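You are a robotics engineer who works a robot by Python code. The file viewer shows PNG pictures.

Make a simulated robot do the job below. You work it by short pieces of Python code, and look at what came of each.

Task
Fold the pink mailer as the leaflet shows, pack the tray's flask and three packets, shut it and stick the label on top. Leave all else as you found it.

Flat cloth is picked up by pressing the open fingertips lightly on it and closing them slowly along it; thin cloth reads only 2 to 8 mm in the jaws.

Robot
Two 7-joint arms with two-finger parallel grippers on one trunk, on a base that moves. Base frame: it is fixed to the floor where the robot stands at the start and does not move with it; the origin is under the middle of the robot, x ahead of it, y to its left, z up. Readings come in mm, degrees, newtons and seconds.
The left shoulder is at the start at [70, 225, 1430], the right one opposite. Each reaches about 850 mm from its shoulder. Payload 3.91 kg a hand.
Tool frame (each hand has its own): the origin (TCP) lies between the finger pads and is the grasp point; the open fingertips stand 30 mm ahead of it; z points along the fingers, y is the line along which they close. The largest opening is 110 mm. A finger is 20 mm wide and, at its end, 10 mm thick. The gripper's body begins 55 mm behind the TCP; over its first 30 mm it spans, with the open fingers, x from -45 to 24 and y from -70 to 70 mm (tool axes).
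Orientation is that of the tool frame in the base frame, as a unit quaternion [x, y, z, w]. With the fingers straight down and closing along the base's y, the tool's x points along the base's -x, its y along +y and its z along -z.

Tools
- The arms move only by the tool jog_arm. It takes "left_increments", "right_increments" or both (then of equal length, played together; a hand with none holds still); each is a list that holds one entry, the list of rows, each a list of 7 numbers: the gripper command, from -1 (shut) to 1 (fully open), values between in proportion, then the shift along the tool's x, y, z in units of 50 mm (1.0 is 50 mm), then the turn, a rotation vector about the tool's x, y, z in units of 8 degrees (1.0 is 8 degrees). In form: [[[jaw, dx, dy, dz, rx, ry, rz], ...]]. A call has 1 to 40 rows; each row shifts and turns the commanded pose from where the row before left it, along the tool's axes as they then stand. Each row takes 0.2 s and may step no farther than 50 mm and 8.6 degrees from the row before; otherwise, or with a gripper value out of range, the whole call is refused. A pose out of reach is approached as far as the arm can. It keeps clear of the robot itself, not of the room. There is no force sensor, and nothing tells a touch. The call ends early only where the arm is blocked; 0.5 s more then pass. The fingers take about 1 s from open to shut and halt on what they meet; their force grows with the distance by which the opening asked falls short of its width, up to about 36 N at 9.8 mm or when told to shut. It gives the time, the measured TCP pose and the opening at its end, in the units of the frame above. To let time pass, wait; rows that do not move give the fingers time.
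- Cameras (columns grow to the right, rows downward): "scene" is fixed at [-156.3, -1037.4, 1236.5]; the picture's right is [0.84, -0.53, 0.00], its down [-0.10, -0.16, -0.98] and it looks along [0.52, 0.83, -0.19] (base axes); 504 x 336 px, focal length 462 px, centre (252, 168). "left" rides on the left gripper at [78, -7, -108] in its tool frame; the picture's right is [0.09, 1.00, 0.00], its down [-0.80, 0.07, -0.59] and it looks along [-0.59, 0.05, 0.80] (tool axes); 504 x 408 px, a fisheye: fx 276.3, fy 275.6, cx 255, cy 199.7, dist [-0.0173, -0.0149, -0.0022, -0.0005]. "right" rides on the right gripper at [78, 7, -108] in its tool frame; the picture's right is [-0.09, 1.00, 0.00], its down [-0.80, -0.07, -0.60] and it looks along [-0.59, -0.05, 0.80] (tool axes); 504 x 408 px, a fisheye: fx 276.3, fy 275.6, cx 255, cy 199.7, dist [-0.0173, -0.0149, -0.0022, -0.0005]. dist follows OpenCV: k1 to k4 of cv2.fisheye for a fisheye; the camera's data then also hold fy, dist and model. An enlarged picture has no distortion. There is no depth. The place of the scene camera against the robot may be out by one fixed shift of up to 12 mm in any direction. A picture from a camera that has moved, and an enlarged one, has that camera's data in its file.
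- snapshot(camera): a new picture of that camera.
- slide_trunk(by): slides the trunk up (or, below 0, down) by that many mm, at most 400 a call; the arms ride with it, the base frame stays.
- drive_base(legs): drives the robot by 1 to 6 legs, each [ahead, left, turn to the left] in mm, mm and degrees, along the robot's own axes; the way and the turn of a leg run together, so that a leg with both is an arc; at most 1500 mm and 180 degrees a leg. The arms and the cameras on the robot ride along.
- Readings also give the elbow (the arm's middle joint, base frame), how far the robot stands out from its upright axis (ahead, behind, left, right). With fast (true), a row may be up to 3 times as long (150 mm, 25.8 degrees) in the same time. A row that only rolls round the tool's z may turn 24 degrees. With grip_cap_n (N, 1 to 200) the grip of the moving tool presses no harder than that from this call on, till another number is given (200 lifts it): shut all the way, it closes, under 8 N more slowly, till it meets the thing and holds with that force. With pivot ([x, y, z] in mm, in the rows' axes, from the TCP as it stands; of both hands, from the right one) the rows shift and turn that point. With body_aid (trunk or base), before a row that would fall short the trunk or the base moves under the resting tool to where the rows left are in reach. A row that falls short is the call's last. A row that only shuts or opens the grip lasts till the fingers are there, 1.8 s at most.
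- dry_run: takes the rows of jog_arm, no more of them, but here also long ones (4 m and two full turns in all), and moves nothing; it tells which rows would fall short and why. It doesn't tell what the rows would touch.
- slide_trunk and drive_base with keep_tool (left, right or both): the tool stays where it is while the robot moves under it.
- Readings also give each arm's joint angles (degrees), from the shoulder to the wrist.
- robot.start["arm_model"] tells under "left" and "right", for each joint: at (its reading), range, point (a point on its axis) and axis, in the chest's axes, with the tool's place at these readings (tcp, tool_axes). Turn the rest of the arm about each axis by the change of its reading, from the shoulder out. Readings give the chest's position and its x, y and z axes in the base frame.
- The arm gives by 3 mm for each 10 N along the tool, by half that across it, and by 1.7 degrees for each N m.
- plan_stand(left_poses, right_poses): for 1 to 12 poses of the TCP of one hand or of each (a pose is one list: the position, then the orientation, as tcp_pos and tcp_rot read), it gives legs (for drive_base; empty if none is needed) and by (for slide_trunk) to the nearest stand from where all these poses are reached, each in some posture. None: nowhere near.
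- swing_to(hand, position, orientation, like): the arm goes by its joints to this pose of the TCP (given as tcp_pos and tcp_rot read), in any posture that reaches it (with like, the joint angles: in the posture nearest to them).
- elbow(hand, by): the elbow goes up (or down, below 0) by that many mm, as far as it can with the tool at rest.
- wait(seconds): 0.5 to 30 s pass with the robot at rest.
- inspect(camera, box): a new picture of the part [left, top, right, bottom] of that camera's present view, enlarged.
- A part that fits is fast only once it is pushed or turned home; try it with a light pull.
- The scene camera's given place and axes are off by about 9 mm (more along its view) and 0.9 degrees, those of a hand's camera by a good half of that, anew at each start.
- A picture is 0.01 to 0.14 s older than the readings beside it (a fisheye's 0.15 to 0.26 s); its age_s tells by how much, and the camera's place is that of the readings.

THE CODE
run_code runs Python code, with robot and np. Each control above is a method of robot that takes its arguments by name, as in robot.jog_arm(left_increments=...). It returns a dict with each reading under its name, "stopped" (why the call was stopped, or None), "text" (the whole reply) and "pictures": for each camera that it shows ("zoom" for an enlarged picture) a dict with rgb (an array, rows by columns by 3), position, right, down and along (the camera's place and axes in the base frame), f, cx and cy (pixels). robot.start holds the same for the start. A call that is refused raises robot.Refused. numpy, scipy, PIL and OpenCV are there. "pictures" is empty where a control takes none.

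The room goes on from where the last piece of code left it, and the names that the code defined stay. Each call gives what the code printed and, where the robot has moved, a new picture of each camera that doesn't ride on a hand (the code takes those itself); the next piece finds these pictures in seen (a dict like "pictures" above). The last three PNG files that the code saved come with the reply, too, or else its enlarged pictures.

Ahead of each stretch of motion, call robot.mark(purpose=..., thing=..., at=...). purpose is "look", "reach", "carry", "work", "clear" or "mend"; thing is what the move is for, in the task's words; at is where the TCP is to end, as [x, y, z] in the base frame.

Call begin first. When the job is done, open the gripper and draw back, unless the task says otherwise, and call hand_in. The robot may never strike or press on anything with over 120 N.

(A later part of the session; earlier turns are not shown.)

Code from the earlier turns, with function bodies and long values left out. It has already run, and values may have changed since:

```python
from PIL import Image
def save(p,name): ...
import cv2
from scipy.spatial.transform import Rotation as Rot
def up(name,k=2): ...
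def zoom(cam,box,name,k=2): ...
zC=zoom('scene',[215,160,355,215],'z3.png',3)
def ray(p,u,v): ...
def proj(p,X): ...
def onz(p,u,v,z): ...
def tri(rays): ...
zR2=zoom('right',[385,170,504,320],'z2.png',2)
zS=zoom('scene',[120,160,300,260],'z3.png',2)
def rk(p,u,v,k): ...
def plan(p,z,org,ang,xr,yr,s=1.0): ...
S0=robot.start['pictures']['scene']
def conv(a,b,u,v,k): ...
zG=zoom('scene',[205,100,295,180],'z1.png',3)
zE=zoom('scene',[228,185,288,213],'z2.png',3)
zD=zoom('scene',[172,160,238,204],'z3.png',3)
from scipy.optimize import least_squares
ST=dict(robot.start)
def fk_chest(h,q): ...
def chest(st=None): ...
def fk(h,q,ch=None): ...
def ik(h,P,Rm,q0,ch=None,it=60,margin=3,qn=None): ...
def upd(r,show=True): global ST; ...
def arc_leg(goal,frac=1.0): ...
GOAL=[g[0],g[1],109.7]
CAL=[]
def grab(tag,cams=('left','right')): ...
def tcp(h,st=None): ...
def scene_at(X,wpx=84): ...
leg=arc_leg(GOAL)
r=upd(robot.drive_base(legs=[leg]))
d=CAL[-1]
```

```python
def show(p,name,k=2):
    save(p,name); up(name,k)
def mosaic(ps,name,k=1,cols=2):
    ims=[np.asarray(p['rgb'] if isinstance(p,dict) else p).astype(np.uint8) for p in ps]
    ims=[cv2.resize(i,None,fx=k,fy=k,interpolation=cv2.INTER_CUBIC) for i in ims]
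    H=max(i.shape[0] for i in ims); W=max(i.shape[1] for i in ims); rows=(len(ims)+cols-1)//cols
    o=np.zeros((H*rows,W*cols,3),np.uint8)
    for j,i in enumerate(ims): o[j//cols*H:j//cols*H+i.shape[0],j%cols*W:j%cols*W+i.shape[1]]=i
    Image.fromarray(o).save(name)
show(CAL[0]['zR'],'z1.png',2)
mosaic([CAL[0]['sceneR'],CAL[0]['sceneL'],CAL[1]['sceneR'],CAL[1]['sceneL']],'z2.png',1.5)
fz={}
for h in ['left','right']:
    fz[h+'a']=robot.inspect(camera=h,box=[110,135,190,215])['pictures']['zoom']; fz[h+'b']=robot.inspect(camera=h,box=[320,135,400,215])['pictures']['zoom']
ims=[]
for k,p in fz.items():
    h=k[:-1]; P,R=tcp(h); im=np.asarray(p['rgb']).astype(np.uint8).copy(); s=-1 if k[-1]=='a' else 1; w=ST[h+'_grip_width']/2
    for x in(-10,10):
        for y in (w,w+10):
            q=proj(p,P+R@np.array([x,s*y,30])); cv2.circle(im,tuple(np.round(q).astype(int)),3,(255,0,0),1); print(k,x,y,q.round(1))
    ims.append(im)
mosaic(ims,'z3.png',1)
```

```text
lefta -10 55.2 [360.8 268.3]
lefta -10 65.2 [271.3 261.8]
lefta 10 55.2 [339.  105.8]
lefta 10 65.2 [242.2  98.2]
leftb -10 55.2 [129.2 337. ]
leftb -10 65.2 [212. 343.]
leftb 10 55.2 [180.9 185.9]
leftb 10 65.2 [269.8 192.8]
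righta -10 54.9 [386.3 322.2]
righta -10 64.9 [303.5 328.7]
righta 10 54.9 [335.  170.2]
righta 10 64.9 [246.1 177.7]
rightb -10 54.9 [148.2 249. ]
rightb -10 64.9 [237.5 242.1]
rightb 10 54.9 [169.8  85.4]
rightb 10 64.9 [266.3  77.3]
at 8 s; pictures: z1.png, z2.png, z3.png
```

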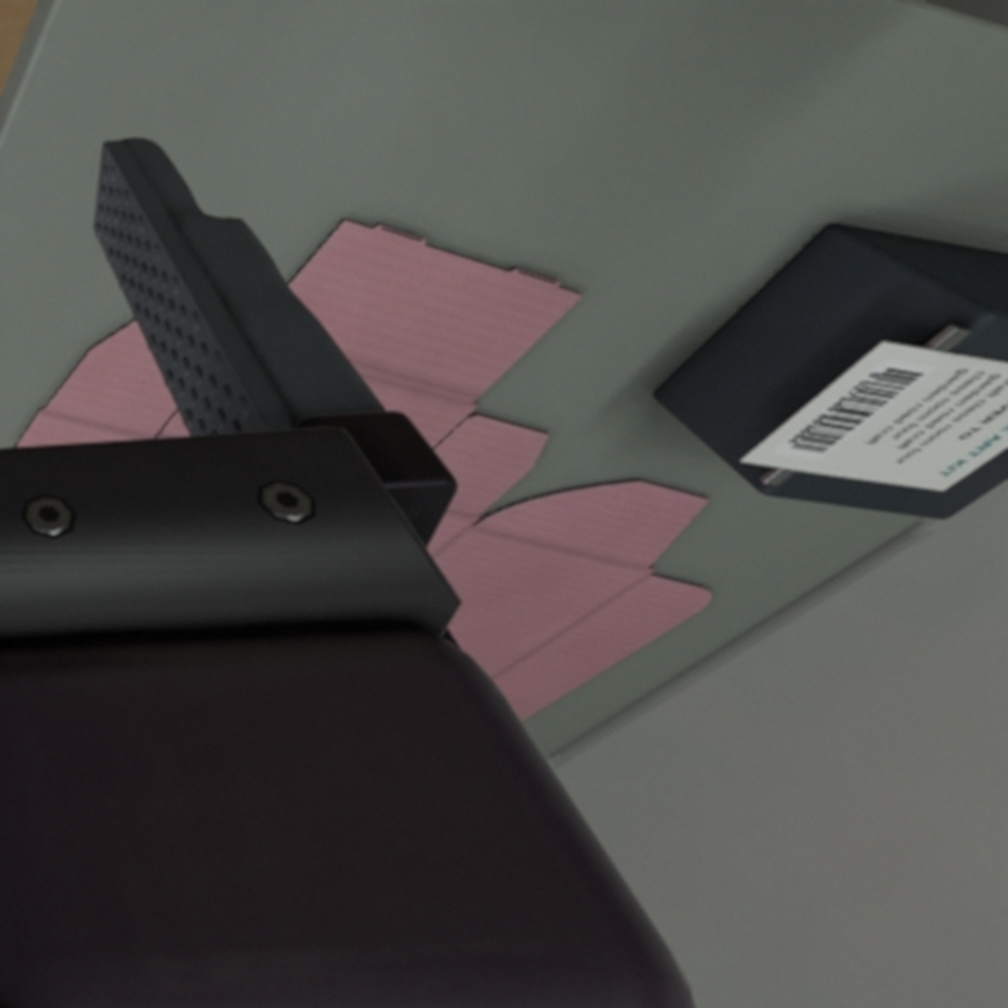

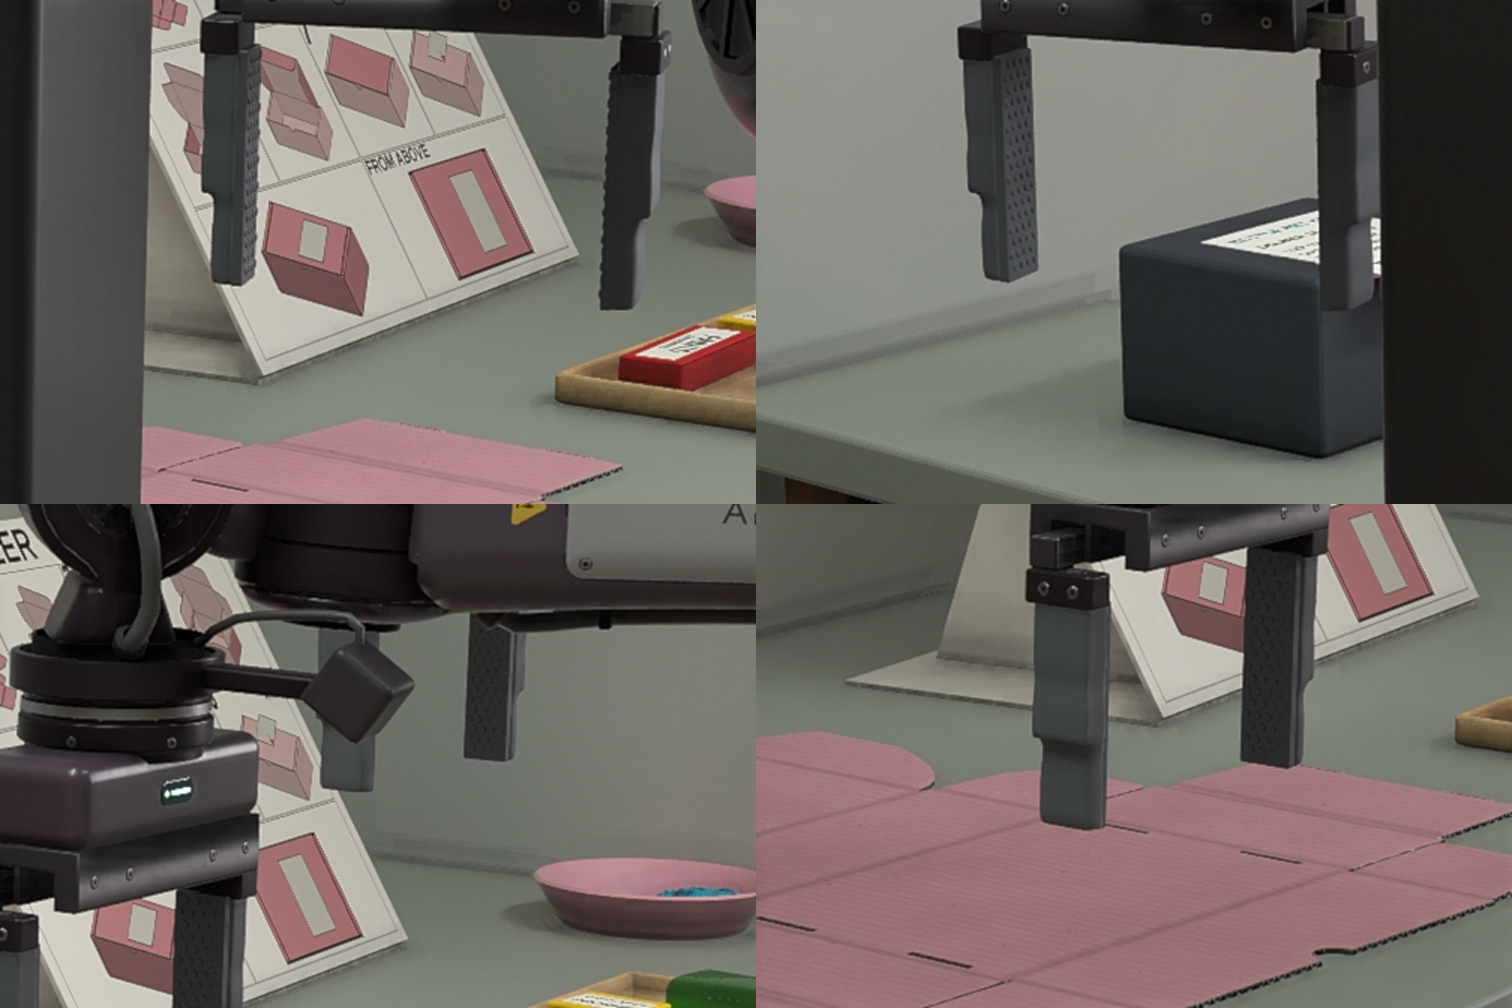

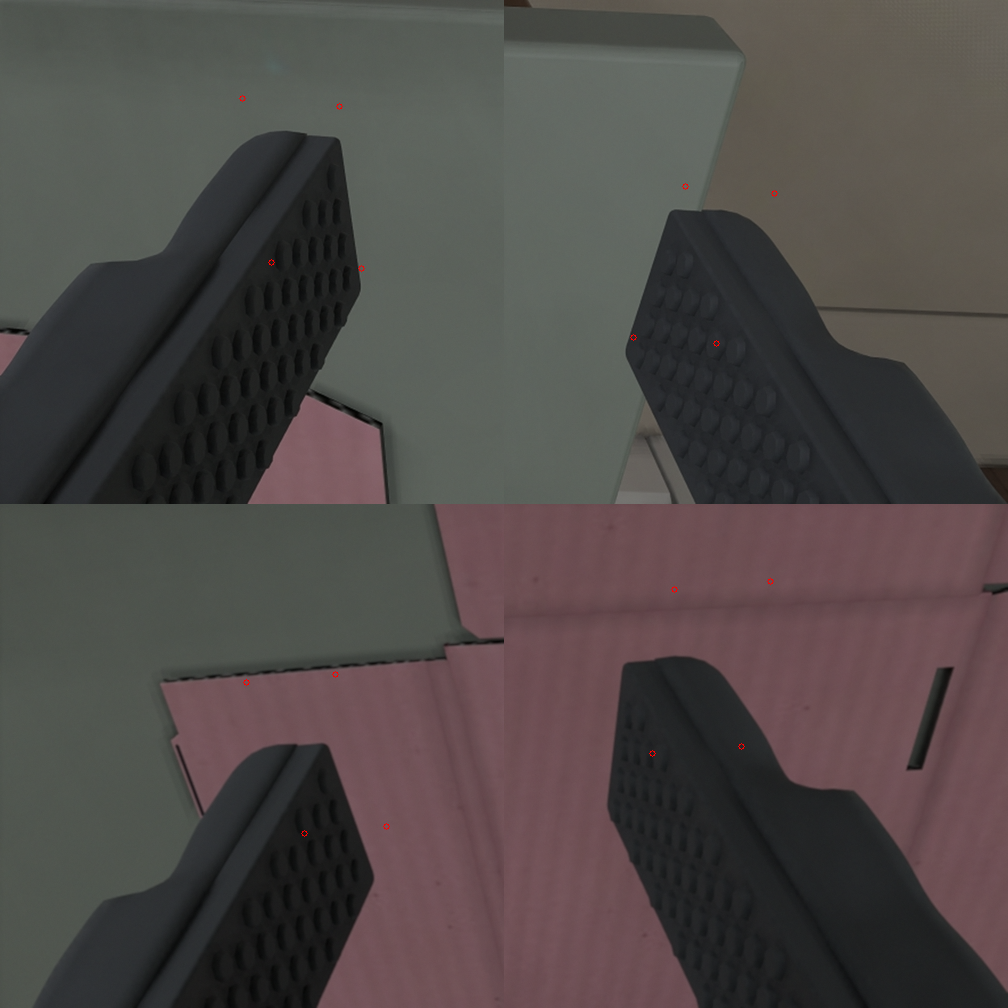

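```python
def camR(p):
    R=np.array([p['right'],p['down'],p['along']],float); u,s,vt=np.linalg.svd(R); return u@vt
def corr(p,x):
    q=dict(p); R=camR(p); q['position']=np.array(p['position'],float)+x[:3]@R
    R2=Rot.from_rotvec(np.radians(x[3:6])).as_matrix().T@R
    q['right'],q['down'],q['along']=R2; return q
st0=robot.start; st1=CAL[0]['st']; st2=CAL[1]['st']
VW={'zR2':(zR2,'right',2,'r0'),'c0':(CAL[0]['zR'],'right',2,'r1'),'Ra':(CAL[1]['zR_a'],'right',2,'r2'),'Rb':(CAL[1]['zR_b'],'right',2,'r2'),'La':(CAL[1]['zL_a'],'left',2,'l2'),'zC':(zC,'scene',3,None),'zD':(zD,'scene',3,None),'zE':(zE,'scene',3,None)}
OB={'sRF0':{'Ra':(658,475),'La':(351,380),'zC':(1194,475)},'sRF1':{'Ra':(665,561),'La':(384,421),'zC':(1123,462)},
'sRB0':{'Ra':(677,684),'La':(427,481),'zC':(1012,439)},'sRB1':{'Ra':(684,752),'La':(451,513),'zC':(944,426),'zR2':(298,654)},
'sLF0':{'Rb':(329,500),'zC':(797,600)},'sLF1':{'Rb':(311,560),'zC':(726,584)},'sLB0':{'zR2':(279,439),'zC':(611,556)},'sLB1':{'zR2':(346,426),'zC':(542,541)},
'inRf':{'Ra':(127,454),'zC':(1460,411)},'inRb':{'Ra':(254,798),'La':(188,508),'zC':(1150,353)},
'inLf':{'Rb':(718,451),'zR2':(76,267),'c0':(346,222),'zE':(868,704)},'inLb':{'Rb':(575,704),'zR2':(434,175),'c0':(581,296),'zE':(93,501)},
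'fwR':{'Ra':(613,153),'La':(230,225)},'fwL':{'Rb':(405,273),'zC':(1032,657)},'earFR':{'Ra':(356,232),'La':(84,240),'zC':(1490,476)},'earFL':{'Rb':(583,313),'La':(922,320),'zC':(848,695)},
'nR':{'Rb':(63,291),'La':(483,248)},'nL':{'Rb':(118,287),'La':(530,254)},
'labFL':{'Rb':(718,867),'zR2':(795,140),'c0':(883,341),'zD':(922,443)},'labFR':{'Rb':(555,884),'zR2':(751,292),'c0':(741,461),'zD':(1223,353)},'labBR':{'Rb':(503,1005),'c0':(945,491),'zD':(684,258)},
'leaf':{'La':(217,586),'zR2':(427,765),'zC':(1025,303)},'leafB':{'La':(403,707),'zR2':(737,698),'zC':(648,258)},
'earBL':{'zR2':(556,279),'c0':(549,436),'zE':(198,305)},'lidHL':{'zR2':(563,379),'c0':(474,524),'zC':(340,491)},'lidHR':{'zR2':(471,621),'La':(521,598),'zC':(753,386)},
'lidTL':{'c0':(651,571),'zR2':(920,303)}}
FO=[(fz['lefta'],'left',st2,(10,-1),(340,137)),(fz['lefta'],'left',st2,(-10,-1),(362,291)),(fz['leftb'],'left',st2,(10,1),(167,209)),(fz['leftb'],'left',st2,(-10,1),(121,353)),
(fz['righta'],'right',st2,(10,-1),(327,239)),(fz['righta'],'right',st2,(-10,-1),(374,376)),(fz['rightb'],'right',st2,(10,1),(120,158)),(fz['rightb'],'right',st2,(-10,1),(104,309))]
SO=[(zG,3,st0,'right',1,(537,795)),(zG,3,st0,'right',-1,(840,895)),(zS,2,st0,'left',1,(147,93)),(zS,2,st0,'left',-1,(223,130)),
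(CAL[0]['sceneR'],1.5,st1,'right',1,(234,283)),(CAL[0]['sceneR'],1.5,st1,'right',-1,(622,306)),(CAL[0]['sceneL'],1.5,st1,'left',1,(254,278)),(CAL[0]['sceneL'],1.5,st1,'left',-1,(591,307)),
(CAL[1]['sceneR'],1.5,st2,'right',1,(349,285)),(CAL[1]['sceneR'],1.5,st2,'right',-1,(490,254)),(CAL[1]['sceneL'],1.5,st2,'left',1,(317,322)),(CAL[1]['sceneL'],1.5,st2,'left',-1,(516,261))]
def bundle():
    names=list(OB); nu=sorted({v[3] for v in VW.values() if v[3]}); ci={'left':0,'right':6,'scene':12}
    X0=np.array([tri([rk(VW[v][0],*uv,VW[v][2]) for v,uv in OB[n].items()])[0] for n in names])
    def res(x):
        r=[x[0:3]/4,x[3:6]/.5,x[6:9]/4,x[9:12]/.5,x[12:15]/10,x[15:18]/1,x[18:21]/.5]
        N=x[21:21+6*len(nu)].reshape(-1,6); r.append((N/[.5,.5,.5,.1,.1,.1]).ravel()); X=x[21+6*len(nu):].reshape(-1,3)
        C={v:corr(p,x[ci[c]:ci[c]+6]+(N[nu.index(n)] if n else 0)) for v,(p,c,k,n) in VW.items()}
        for i,n in enumerate(names):
            for v,uv in OB[n].items():
                k=VW[v][2]; r.append((proj(C[v],X[i])-((np.array(uv)+.5)/k-.5))*k/2.0)
        for p,h,st,(xx,s),uv in FO:
            P,R=tcp(h,st); r.append((proj(corr(p,x[ci[h]:ci[h]+6]),P+R@np.array([xx*(1+x[18]/10),s*(st[h+'_grip_width']/2+x[19]),30+x[20]]))-uv)/3)
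        for p,k,st,h,s,uv in SO:
            P,R=tcp(h,st); r.append((proj(corr(p,x[12:18]),P+R@np.array([0,s*(st[h+'_grip_width']/2+5),30]))-((np.array(uv)+.5)/k-.5))/1.5)
        return np.concatenate(r)
    s=least_squares(res,np.r_[np.zeros(21+6*len(nu)),X0.ravel()],loss='soft_l1')
    x=s.x; print('rms',np.sqrt(np.mean(s.fun**2)),'max',np.abs(s.fun).max()); print(x[:18].reshape(3,6).round(2),x[18:21].round(2))
    return {c:x[i:i+6] for c,i in ci.items()},dict(zip(names,x[21+6*len(nu):].reshape(-1,3)))
CC,PT=bundle()
c0=np.mean([PT[k] for k in PT if k[0]=='s' and len(k)==4],0); du=sum(PT[k]*(1 if k[1]=='R' else -1) for k in PT if k[0]=='s' and len(k)==4); ang=np.degrees(np.arctan2(du[1],du[0])); print(c0,ang)
Rb=Rot.from_euler('z',ang,degrees=True).as_matrix()
for k in PT: print(k,((PT[k]-c0)@Rb).round(1))
```

```text
rms 0.6534160796210532 max 6.1608342202313935
[[ 1.29 -0.48 -3.9   0.54 -0.27  0.43]
 [ 2.63 -6.1  -8.17  0.02  0.2   0.12]
 [-8.77 -0.31  4.49 -0.84 -0.18 -0.25]] [-0.18  0.62 -0.26]
[922.38942329 368.92182706 783.39672695] 15.312047359503964
sRF0 [119.4 -57.8   0.3]
sRF1 [119.7 -25.4  -0.4]
sRB0 [119.4  25.7   0.2]
sRB1 [119.1  57.6   0.3]
sLF0 [-119.1  -57.1   -0.2]
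sLF1 [-119.1  -25.8   -0.3]
sLB0 [-120.3   25.     0.4]
sLB1 [-119.    57.9   -0.3]
inRf [284.1 -72.5  -0.9]
inRb [283.5  72.6   0.6]
inLf [-284.3  -73.7   -0.7]
inLb [-285.6   72.1   -0.4]
fwR [ 123.7 -154.8   -1.7]
fwL [-120.9 -155.5   -0.2]
earFR [ 197.3 -137.5   -0.6]
earFL [-196.4 -137.8   -0.2]
nR [  11.3 -155.    -1.8]
nL [ -10.3 -155.2   -1.5]
labFL [-332.5  122.6   71.4]
labFR [-256.5  133.7   71.3]
labBR [-273.2  245.7   72.8]
leaf [323.5 164.9   1.8]
leafB [2.917e+02 3.520e+02 2.000e-01]
earBL [-198.5  136.9   -0.2]
lidHL [-119.2  156.3    0.4]
lidHR [115.2 155.8   1. ]
lidTL [-1.184e+02  3.042e+02  1.000e-01]
at 8 s; pictures: none, as the robot has not moved
```

```python
def fix(p,c): return corr(p,CC[c])
def gridplan(ps,z,org,ang,xr,yr,s,name,step=50):
    acc=None
    for p in ps:
        im=plan(p,z,org,ang,xr,yr,s); m=cv2.erode((im.sum(-1)>0).astype(np.uint8),np.ones((7,7)))>0
        if acc is None: acc=im
        else: acc[m]=im[m]
    ov=acc.copy()
    for x in range(int(np.ceil(xr[0]/step)*step),int(xr[1]),step):
        X=int(round((x-xr[0])*s)); cv2.line(ov,(X,0),(X,3000),(255,255,0),1); cv2.putText(acc,str(x),(X+2,12),0,.4,(255,255,255),1); cv2.putText(ov,str(x),(X+2,12),0,.4,(255,255,255),1)
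    for y in range(int(np.ceil(yr[0]/step)*step),int(yr[1]),step):
        Y=int(round((yr[1]-y)*s)); cv2.line(ov,(0,Y),(3000,Y),(255,255,0),1); cv2.putText(acc,str(y),(0,Y-2),0,.4,(255,255,255),1); cv2.putText(ov,str(y),(0,Y-2),0,.4,(255,255,255),1)
    Image.fromarray(cv2.addWeighted(acc,.75,ov,.25,0)).save(name)
gridplan([fix(CAL[1]['zR_b'],'right'),fix(CAL[1]['zR_a'],'right')],c0[2],c0,ang,(-320,320),(-280,160),2.3,'z1.png')
gridplan([fix(zR2,'right')],c0[2],c0,ang,(-320,320),(-20,420),2.3,'z2.png')
gridplan([fix(zC,'scene')],c0[2],c0,ang,(-320,320),(-280,420),1.8,'z3.png')
```

```text
at 8 s; pictures: z1.png, z2.png, z3.png
```

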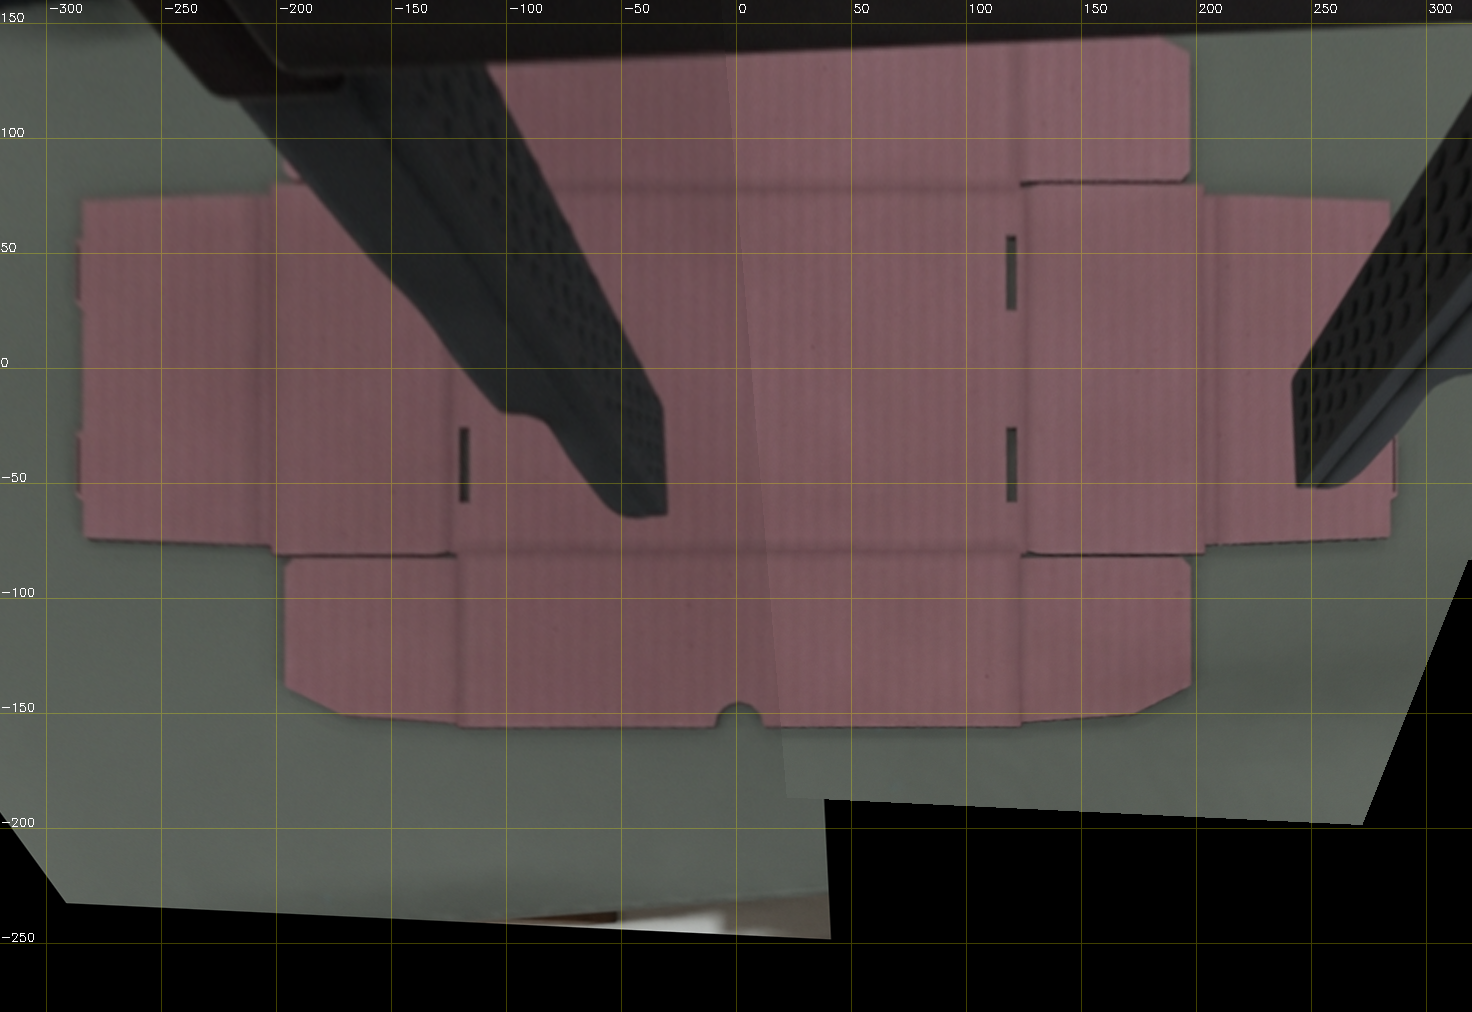

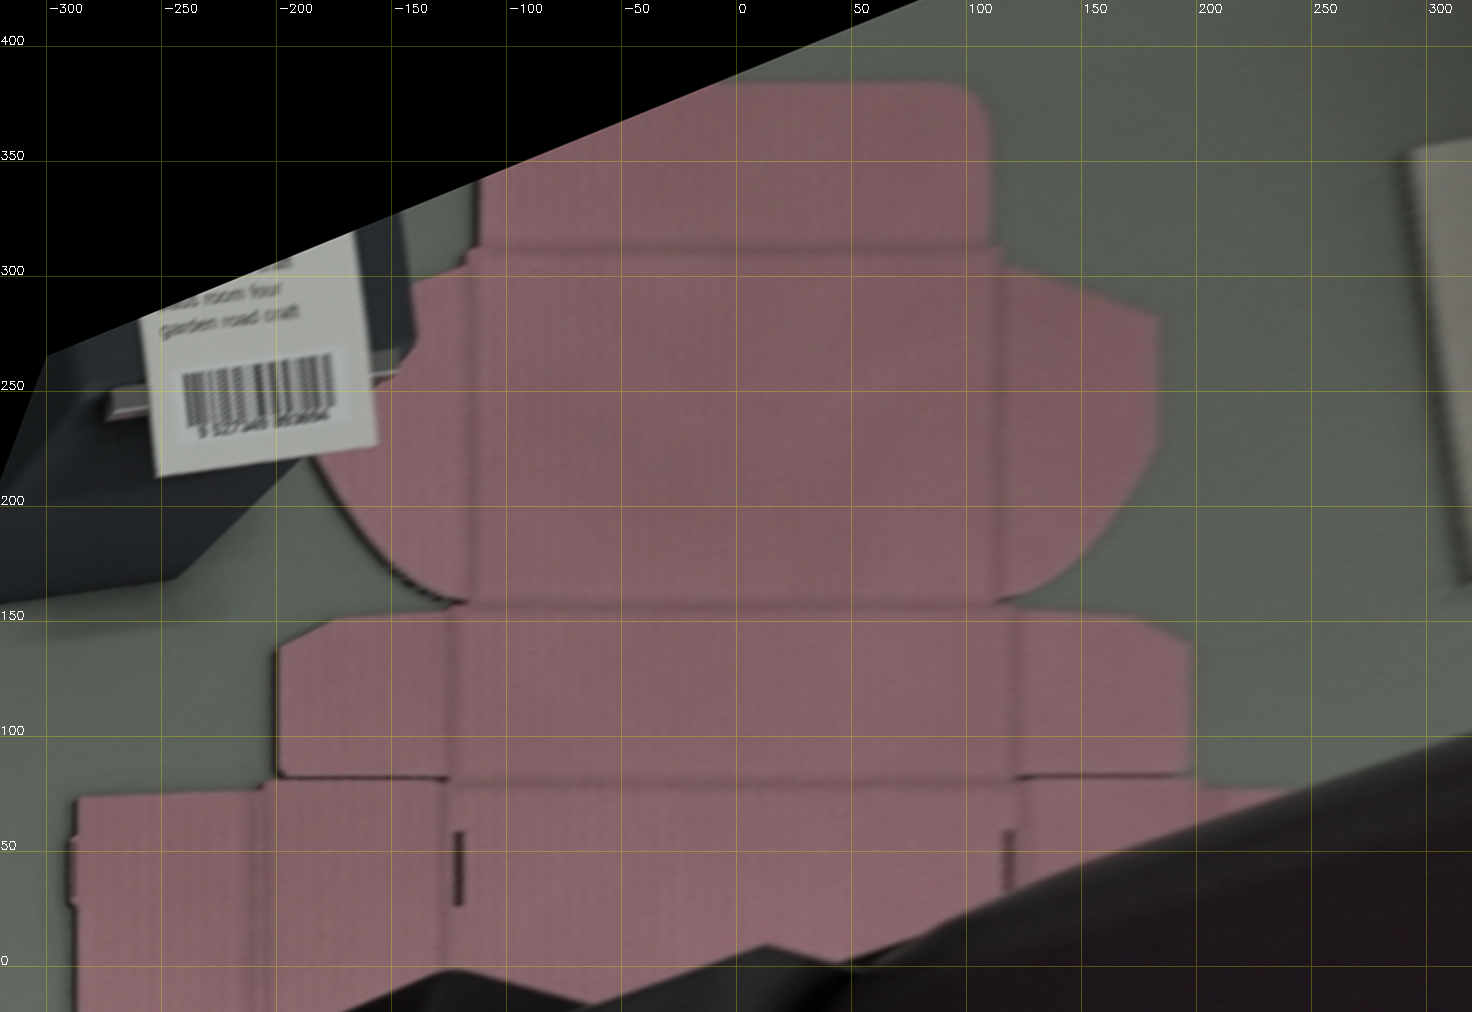

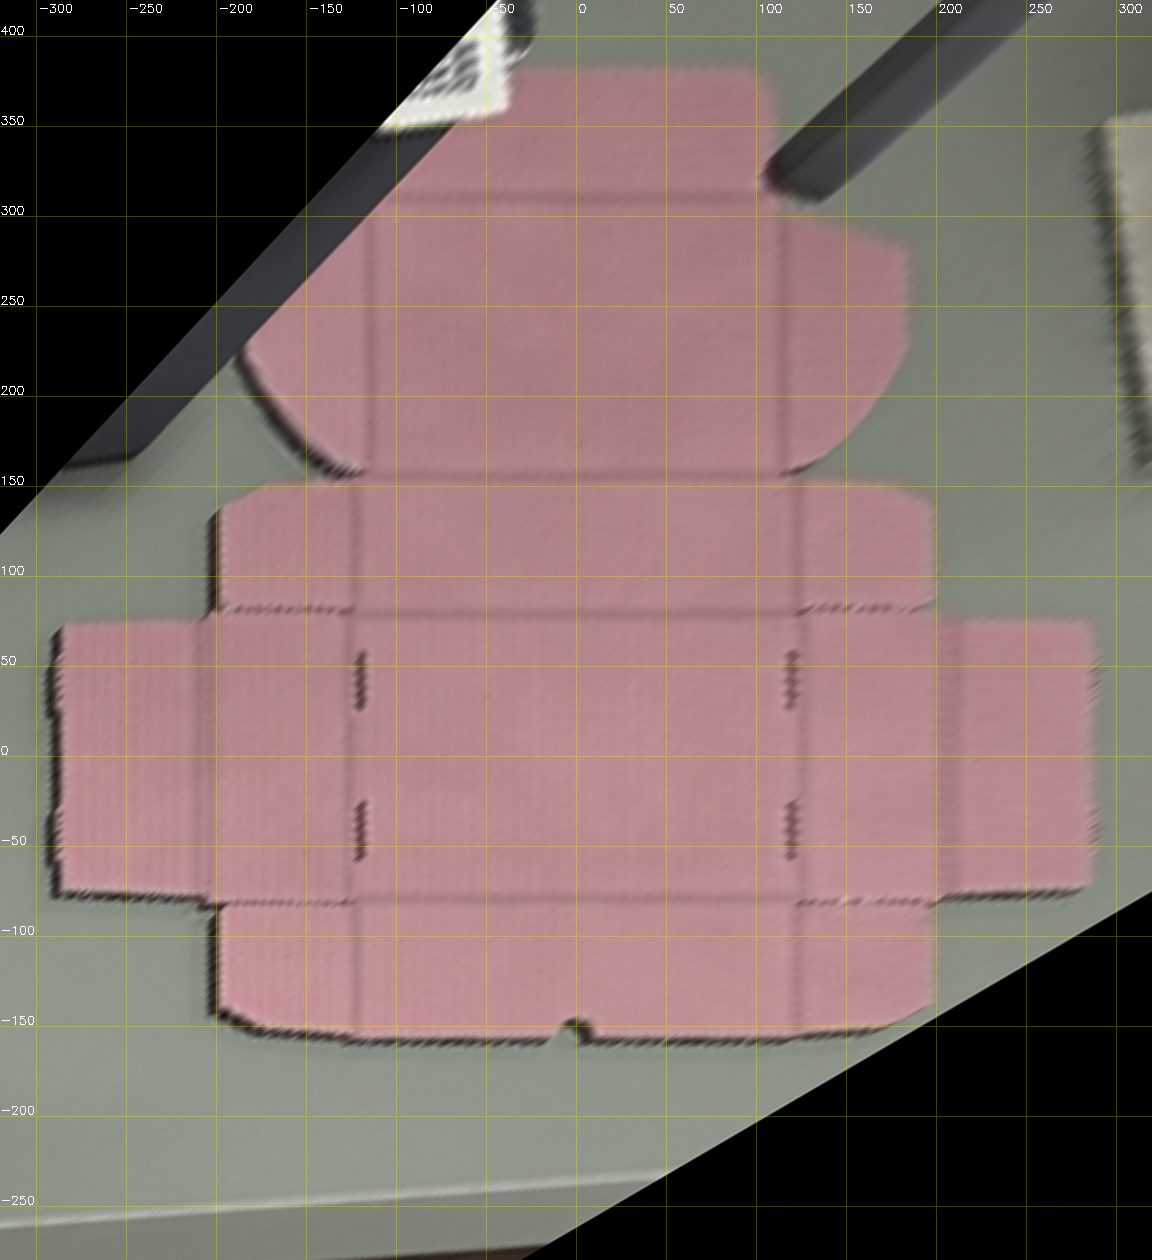

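```python
from scipy.spatial.transform import Slerp
D=np.radians
def rotm(ax,deg): ax=np.array(ax,float); return Rot.from_rotvec(ax/np.linalg.norm(ax)*D(deg)).as_matrix()
U_,V_,W_=np.eye(3)
class Fr:
    def __init__(s,o,a): s.o=np.array(o,float); s.a=float(a); s.R=rotm(W_,a)
    def p(s,x): return np.asarray(x,float)@s.R.T+s.o
    def i(s,X): return (np.asarray(X,float)-s.o)@s.R
    def pose(s,x,R): return s.p(x),s.R@R
BF=Fr(c0-[0,0,1.25],ang)      # origin: middle of the floor, mid-thickness
RD=np.array([[0,-1,0],[-1,0,0],[0,0,-1.]]).T   # fingers down, camera toward robot, closing along u
def mir(P,s): return [(s*a,b) for a,b in P]
PAN={'floor':(None,None,None,[(-125,-79),(125,-79),(125,79),(-125,79)]),
'front':('floor',(0,-79),(-1,0),[(-122.5,-79),(-122.5,-155.5),(122.5,-155.5),(122.5,-79)]),
'back':('floor',(0,79),(1,0),[(-122.5,79),(-122.5,156.5),(122.5,156.5),(122.5,79)]),
'lid':('back',(0,156.5),(1,0),[(-114.5,156.5),(-114.5,311),(114.5,311),(114.5,156.5)]),
'tuck':('lid',(0,311),(1,0),[(-111,311),(-111,364),(-105,378),(-91,384),(91,384),(105,378),(111,364),(111,311)])}
for s,n in((1,'R'),(-1,'L')):
    PAN['earF'+n]=('front',(s*122.5,0),(0,-s),mir([(122.5,-82),(193,-82),(197.5,-86),(197.5,-138),(173,-150),(122.5,-153.5)],s))
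    PAN['earB'+n]=('back',(s*122.5,0),(0,-s),mir([(122.5,82),(193,82),(197.5,86),(197.5,138),(173,150),(122.5,153.5)],s))
    PAN['side'+n]=('floor',(s*125,0),(0,-s),mir([(125,-80),(202.5,-80),(202.5,80),(125,80)],s))
    PAN['strip'+n]=('side'+n,(s*202.5,0),(0,-s),mir([(202.5,-76.5),(208.5,-76.5),(208.5,76.5),(202.5,76.5)],s))
    PAN['inner'+n]=('strip'+n,(s*208.5,0),(0,-s),mir([(208.5,-76.5),(284.5,-73),(284.5,73),(208.5,76.5)],s))
    PAN['dust'+n]=('lid',(s*114.5,0),(0,-s),mir([(114.5,158),(130,163),(150,178),(168,200),(184.5,226),(184.5,282),(114.5,305)],s))
ANG={k:0. for k in PAN}
def pan_T(n,A):
    par,p,ax,_=PAN[n]
    if par is None: return np.eye(3),np.zeros(3)
    R,t=pan_T(par,A); Ri=rotm([*ax,0],A.get(n,0)); p=np.array([*p,0.])
    return R@Ri,R@(p-Ri@p)+t
def pan_pt(n,x,A):
    R,t=pan_T(n,A); x=np.asarray(x,float)
    if x.shape[-1]==2: x=np.concatenate([x,np.zeros(x.shape[:-1]+(1,))],-1)
    return x@R.T+t
def overlay(p,A=None,F=None,k=2,only=None,col=(0,255,0),im=None):
    A=A or ANG; F=F or BF
    if im is None: im=cv2.resize(np.asarray(p['rgb']).astype(np.uint8),None,fx=k,fy=k,interpolation=cv2.INTER_CUBIC)
    for n in (only or PAN):
        P=np.array(PAN[n][3],float); P=np.vstack([np.linspace(P[i],P[(i+1)%len(P)],12) for i in range(len(P))])
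        X=F.p(pan_pt(n,P,A)); ok=((X-p['position'])@p['along'])>5
        q=(proj(p,X)+.5)*k-.5
        for i in range(len(q)-1):
            if ok[i] and ok[i+1] and np.abs(q[i:i+2]).max()<5000: cv2.line(im,tuple(np.round(q[i]*8).astype(int)),tuple(np.round(q[i+1]*8).astype(int)),col,1,cv2.LINE_AA,3)
    return im
def pan_samples(n,A,step=5):
    P=np.array(PAN[n][3],np.float32); lo,hi=P.min(0),P.max(0)
    g=[(x,y) for x in np.arange(lo[0],hi[0],step) for y in np.arange(lo[1],hi[1],step) if cv2.pointPolygonTest(P,(float(x),float(y)),False)>=0]
    e=np.vstack([np.linspace(P[i],P[(i+1)%len(P)],max(2,int(np.linalg.norm(P[i]-P[(i+1)%len(P)])/2))) for i in range(len(P))])
    return np.vstack([np.array(g).reshape(-1,2),e])
PS={n:pan_samples(n,ANG) for n in PAN}
def hand_boxes(w):
    b={}
    for s in(1,-1):
        y=lambda a,c:(min(s*a,s*c),max(s*a,s*c))
        b['tip%+d'%s]=((-10,10),y(w/2,w/2+10),(0,30)); b['fin%+d'%s]=((-10,10),y(w/2,w/2+15),(-45,0)); b['car%+d'%s]=((-12,12),y(w/2,w/2+15),(-68,-45))
    b['body']=((-26,26),(-61,61),(-102,-55)); b['bulge']=((-45,0),(-30,30),(-102,-55)); b['neck']=((-40,40),(-40,40),(-150,-102)); b['wrist']=((-48,48),(-48,48),(-235,-150)); b['cam']=((40,108),(-26,26),(-140,-98))
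    return b
def box_d(X,b):
    lo,hi=np.array(b).T; q=np.maximum(lo-X,X-hi); return np.linalg.norm(np.maximum(q,0),axis=-1)+np.minimum(q.max(-1),0)
def clear(P,R,w,A,lim=8,skip=()):
    out={}
    for n in PAN:
        if n in skip: continue
        X=(pan_pt(n,PS[n],A)-P)@R
        for k,b in hand_boxes(w).items():
            d=box_d(X,b).min()-1.25
            if d<lim: out[n+'/'+k]=round(float(d),1)
    return out
def hand_pts(P,R,w):
    o=[]
    for b in hand_boxes(w).values():
        o.append(np.stack(np.meshgrid(*[np.linspace(a,c,max(2,int((c-a)/12)+1)) for a,c in b]),-1).reshape(-1,3))
    return np.vstack(o)@R.T+P
def hand_gap(a,b):
    X=(hand_pts(*a)-b[0])@b[1]; return min(float(box_d(X,bb).min()) for bb in hand_boxes(b[2]).values())
CMD={h:[*tcp(h),110.] for h in('left','right')}
def sync(h): CMD[h][0],CMD[h][1]=tcp(h)
def path(h,wps,F=None,v=35,a=7.5,start=None):
    """wps: (pos, R, opening[, v]) in frame F; gives a list of base-frame poses, one a row"""
    F=F or BF; P,R,w=start or CMD[h]; out=[]
    for wp in wps:
        P2,R2=F.pose(wp[0],wp[1]); w2=wp[2] if wp[2] is not None else w; vv=wp[3] if len(wp)>3 else v
        rv=Rot.from_matrix(R.T@R2).as_rotvec()
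        n=max(1,int(np.ceil(np.linalg.norm(P2-P)/vv-1e-6)),int(np.ceil(np.degrees(np.linalg.norm(rv))/a-1e-6)))
        for i in range(1,n+1): out.append((P+(P2-P)*i/n,R@Rot.from_rotvec(rv*i/n).as_matrix(),w+(w2-w)*i/n))
        P,R,w=P2,R2,w2
    return out
def rows_of(h,ps):
    P,R,w=CMD[h]; rows=[]
    for P2,R2,w2 in ps:
        rows.append([float(np.clip(w2/55-1,-1,1)),*map(float,R.T@(P2-P)/50),*map(float,np.degrees(Rot.from_matrix(R.T@R2).as_rotvec())/8)]); P,R=P2,R2
    return rows
def stretch(ps,n,h):
    if len(ps)==n: return ps
    src=[tuple(CMD[h])]+list(ps); t=np.linspace(0,len(ps),n+1)[1:]; sl=Slerp(np.arange(len(src)),Rot.from_matrix([s[1] for s in src]))
    Pp=np.array([s[0] for s in src]); ww=[s[2] for s in src]; x=np.arange(len(src))
    return [(np.array([np.interp(tt,x,Pp[:,j]) for j in range(3)]),sl(tt).as_matrix(),float(np.interp(tt,x,ww))) for tt in t]
def both(L,R):
    if L and R: n=max(len(L),len(R)); return stretch(L,n,'left'),stretch(R,n,'right')
    return L,R
def dry(left=None,right=None):
    left,right=both(left,right); kw={h+'_increments':[rows_of(h,p)[:40]] for h,p in(('left',left),('right',right)) if p}
    r=robot.dry_run(**kw); print(r['text']); return r
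def err(h):
    P,R=tcp(h); return ((P-CMD[h][0])@BF.R).round(1),(np.degrees(Rot.from_matrix(R@CMD[h][1].T).as_rotvec())@BF.R).round(1)
def status():
    for h in('left','right'):
        print(h,'tcp',BF.i(tcp(h)[0]).round(1),'err',*err(h),'w',ST[h+'_grip_width'],'q',ST[h+'_joint angles'])
    print('clock',ST['clock'],'chest z',ST['chest position'][2],'base',ST['robot x, y, heading'])
def go(left=None,right=None,quiet=False,**kw):
    left,right=both(left,right); d={h:p for h,p in(('left',left),('right',right)) if p}; n=len(next(iter(d.values())))
    for i in range(0,n,40):
        r=upd(robot.jog_arm(**{h+'_increments':[rows_of(h,p[i:i+40])] for h,p in d.items()},**kw))
        for h,p in d.items(): CMD[h]=list(p[i:i+40][-1])
        extra={k:v for k,v in r.items() if k not in robot.start and k not in('pictures','text')}
        if extra: print(extra)
        if r.get('stopped') or extra: print(r['text']); break
    if not quiet: status()
    return r
def mark(purpose,thing,ps): robot.mark(purpose=purpose,thing=thing,at=[float(x) for x in np.round(ps[-1][0],1)])
def reach(h,x,R,F=None,dz=0,q0=None):
    c,A=chest(); P,Rm=(F or BF).pose(x,R); q,e=ik(h,P,Rm,q0 if q0 is not None else ST[h+'_joint angles'],(c+[0,0,dz],A)); return q.round(),round(e,1)
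def look(cam,box=None):
    p=robot.snapshot(camera=cam)['pictures'][cam] if box is None else robot.inspect(camera=cam,box=[int(b) for b in box])['pictures']['zoom']
    return fix(p,cam)
def scene(x=(0,0,40),wpx=130):
    u,v=proj(fix(S0,'scene'),BF.p(x)); w=wpx/2; hh=w*2/3
    return look('scene',[u-w,v-hh,u+w,v+hh])
def put(im,name): Image.fromarray(im).save(name)
BF2=Fr(BF.p([40,-110,0]),BF.a)
for dz in(-130,-170):
    print(dz,reach('right',[50,-10,31],RD,dz=dz),reach('right',[50,-10,31],RD,BF2,dz=dz),reach('left',[-152,112,31],RD,BF2,dz=dz),reach('left',[-75,-170,0],rotm(U_,50)@RD,BF2,dz=dz))
print((rotm(U_,50)@RD).round(2)); status()
put(overlay(scene((0,80,0),170),k=3),'z1.png')
```

```text
-130 (array([ 44., -17., -17.,  30.,   2., -76.,  25.]), 0.1) (array([ 14.,  -7., -25.,  76.,   2., -91.,  26.]), 0.0) (array([ 37.,  -6.,  -4.,  45.,  17., -82., -12.]), 0.1) (array([-46., -14., -12., 107.,   9., -11., -18.]), 0.0)
-170 (array([ 40., -16., -18.,  42.,   2., -85.,  24.]), 0.1) (array([ 14.,  -6., -25.,  82.,   3., -97.,  26.]), 0.1) (array([ 35.,  -5.,  -6.,  54.,  18., -89., -12.]), 0.0) (array([-48.,  -9., -18., 115.,  16., -16., -17.]), 0.0)
[[ 0.   -1.    0.  ]
 [-0.64  0.    0.77]
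 [-0.77  0.   -0.64]]
left tcp [-296.3 -280.2  169.1] err [0. 0. 0.] [0. 0. 0.] w 110.4 q [-14.3, -4.4, 21.8, 109.2, 16.8, -94.5, -38.9]
right tcp [  95.  -160.1  239. ] err [0. 0. 0.] [0. 0. 0.] w 109.8 q [8.0, -3.6, -28.1, 96.5, 2.0, -105.2, 26.4]
clock 8.4 chest z 1430.8 base [1158.0, -191.3, 107.5]
at 8 s; pictures: z1.png
```

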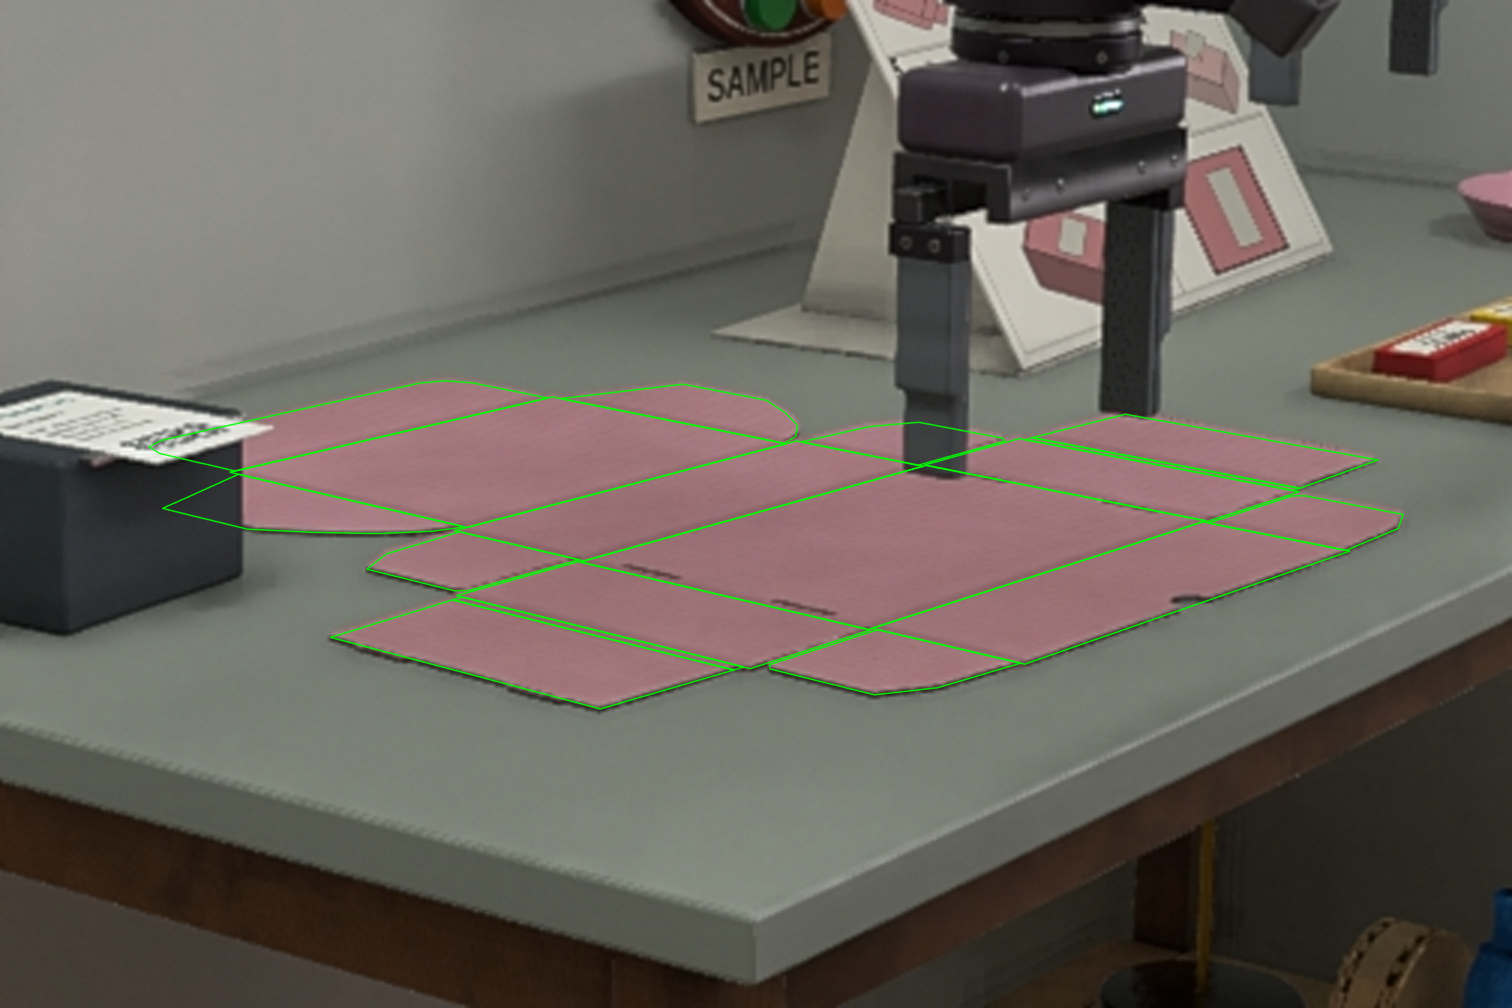

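```python
TRAY0=look('right',[0,100,130,240])
RL=rotm(U_,50)@RD
pL=path('left',[([-35,-325,150],RL,20)])
pR=path('right',[([50,-30,215],RD,80)])
dry(pL,pR)
mark('reach','pink mailer',pR)
go(pL,pR)
z0=ST['chest position'][2]
r=upd(robot.slide_trunk(by=-140)); print(r['text'])
for h in CMD: CMD[h][0]=CMD[h][0]+[0,0,-140]
status()
d=grab('pre-press')
mosaic([overlay(fix(d['left'],'left'),k=1.5),overlay(fix(d['right'],'right'),k=1.5)],'z1.png')
put(overlay(scene((0,-60,40),170),k=2),'z2.png')
```

```text
left hand would fall short: row 2, 3, 4, 5, 6, 7, 8 (row 2: the arm would meet the robot's body; short by 33.0 mm and 6.0 degrees; another posture of the arm reaches the last pose; with body_aid the robot looks for a place from which the rows are in reach)
right hand would fall short: row 4, 5, 6, 7, 8 (row 4: the arm would meet the robot's body; short by 18.0 mm and 0.0 degrees; another posture of the arm reaches the last pose; with body_aid the robot looks for a place from which the rows are in reach)
{'left hand out of reach, approached as far as the arm can': "row 2 (row 2: the arm would meet the robot's body; short by 34.0 mm and 6.0 degrees)", "left joints allow a turn about the tool's z of": [0.0, -260.0], "right joints allow a turn about the tool's z of": [200.0, 0.0]}
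clock: 11.2
left_tcp_pos: [745.6, 23.5, 949.1]
left_tcp_rot: [0.804, -0.591, -0.043, -0.034]
left_grip_width: 87.0
left_joint angles: [-18.2, -10.2, 16.2, 113.7, 37.9, -86.9, -57.1]
left_elbow: [992.7, -250.6, 1143.1]
left hand out of reach, approached as far as the arm can: row 2 (row 2: the arm would meet the robot's body; short by 34.0 mm and 6.0 degrees)
right_tcp_pos: [1039.3, 267.7, 1016.4]
right_tcp_rot: [0.805, -0.594, 0.002, 0.0]
right_grip_width: 102.7
right_joint angles: [13.3, -6.1, -26.7, 88.5, 2.1, -103.2, 25.8]
right_elbow: [1289.4, 9.5, 1143.8]
left joints allow a turn about the tool's z of: [0.0, -260.0]
right joints allow a turn about the tool's z of: [200.0, 0.0]
trunk travel left (down, up): [-925.0, 15.0]
robot x, y, heading: [1158.0, -191.3, 107.5]
stands out: [525.0, 265.0, 390.0, 285.0]
chest position: [1159.9, -190.1, 1430.3]
chest axes: [[-0.3033, 0.9529, -0.0025], [-0.9529, -0.3033, -0.0007], [-0.0014, 0.0021, 1.0]]
left tcp [-261.7 -286.5  167. ] err [-226.7   38.5   17. ] [-43.7  -1.    1.9] w 87.0 q [-18.2, -10.2, 16.2, 113.7, 37.9, -86.9, -57.1]
right tcp [  86.  -128.5  234.3] err [ 36.  -98.5  19.3] [-0.2 -0.1  1.8] w 102.7 q [13.3, -6.1, -26.7, 88.5, 2.1, -103.2, 25.8]
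clock 11.2 chest z 1430.3 base [1158.0, -191.3, 107.5]
clock: 13.4
left_tcp_pos: [744.5, 23.4, 810.8]
left_tcp_rot: [0.804, -0.592, -0.042, -0.034]
left_grip_width: 87.0
left_joint angles: [-17.6, -10.2, 16.0, 113.2, 40.6, -86.7, -59.6]
left_elbow: [992.0, -247.8, 1002.1]
right_tcp_pos: [1038.4, 267.0, 875.5]
right_tcp_rot: [0.804, -0.595, 0.003, 0.001]
right_grip_width: 102.7
right_joint angles: [13.3, -6.1, -26.7, 88.3, 2.2, -103.1, 25.7]
right_elbow: [1290.2, 12.1, 1006.2]
trunk travel left (down, up): [-785.0, 155.0]
robot x, y, heading: [1158.0, -191.3, 107.5]
stands out: [524.0, 265.0, 390.0, 285.0]
chest position: [1158.6, -187.9, 1291.9]
chest axes: [[-0.3033, 0.9529, -0.0025], [-0.9529, -0.3033, -0.0008], [-0.0015, 0.0021, 1.0]]
left tcp [-262.8 -286.3   28.7] err [-227.8   38.7   18.7] [-43.8  -1.    1.7] w 87.0 q [-17.6, -10.2, 16.0, 113.2, 40.6, -86.7, -59.6]
right tcp [  85.  -128.9   93.4] err [ 35.  -98.9  18.4] [-0.3 -0.1  1.7] w 102.7 q [13.3, -6.1, -26.7, 88.3, 2.2, -103.1, 25.7]
clock 13.4 chest z 1291.9 base [1158.0, -191.3, 107.5]
at 13 s; pictures: scene, z1.png, z2.png
```

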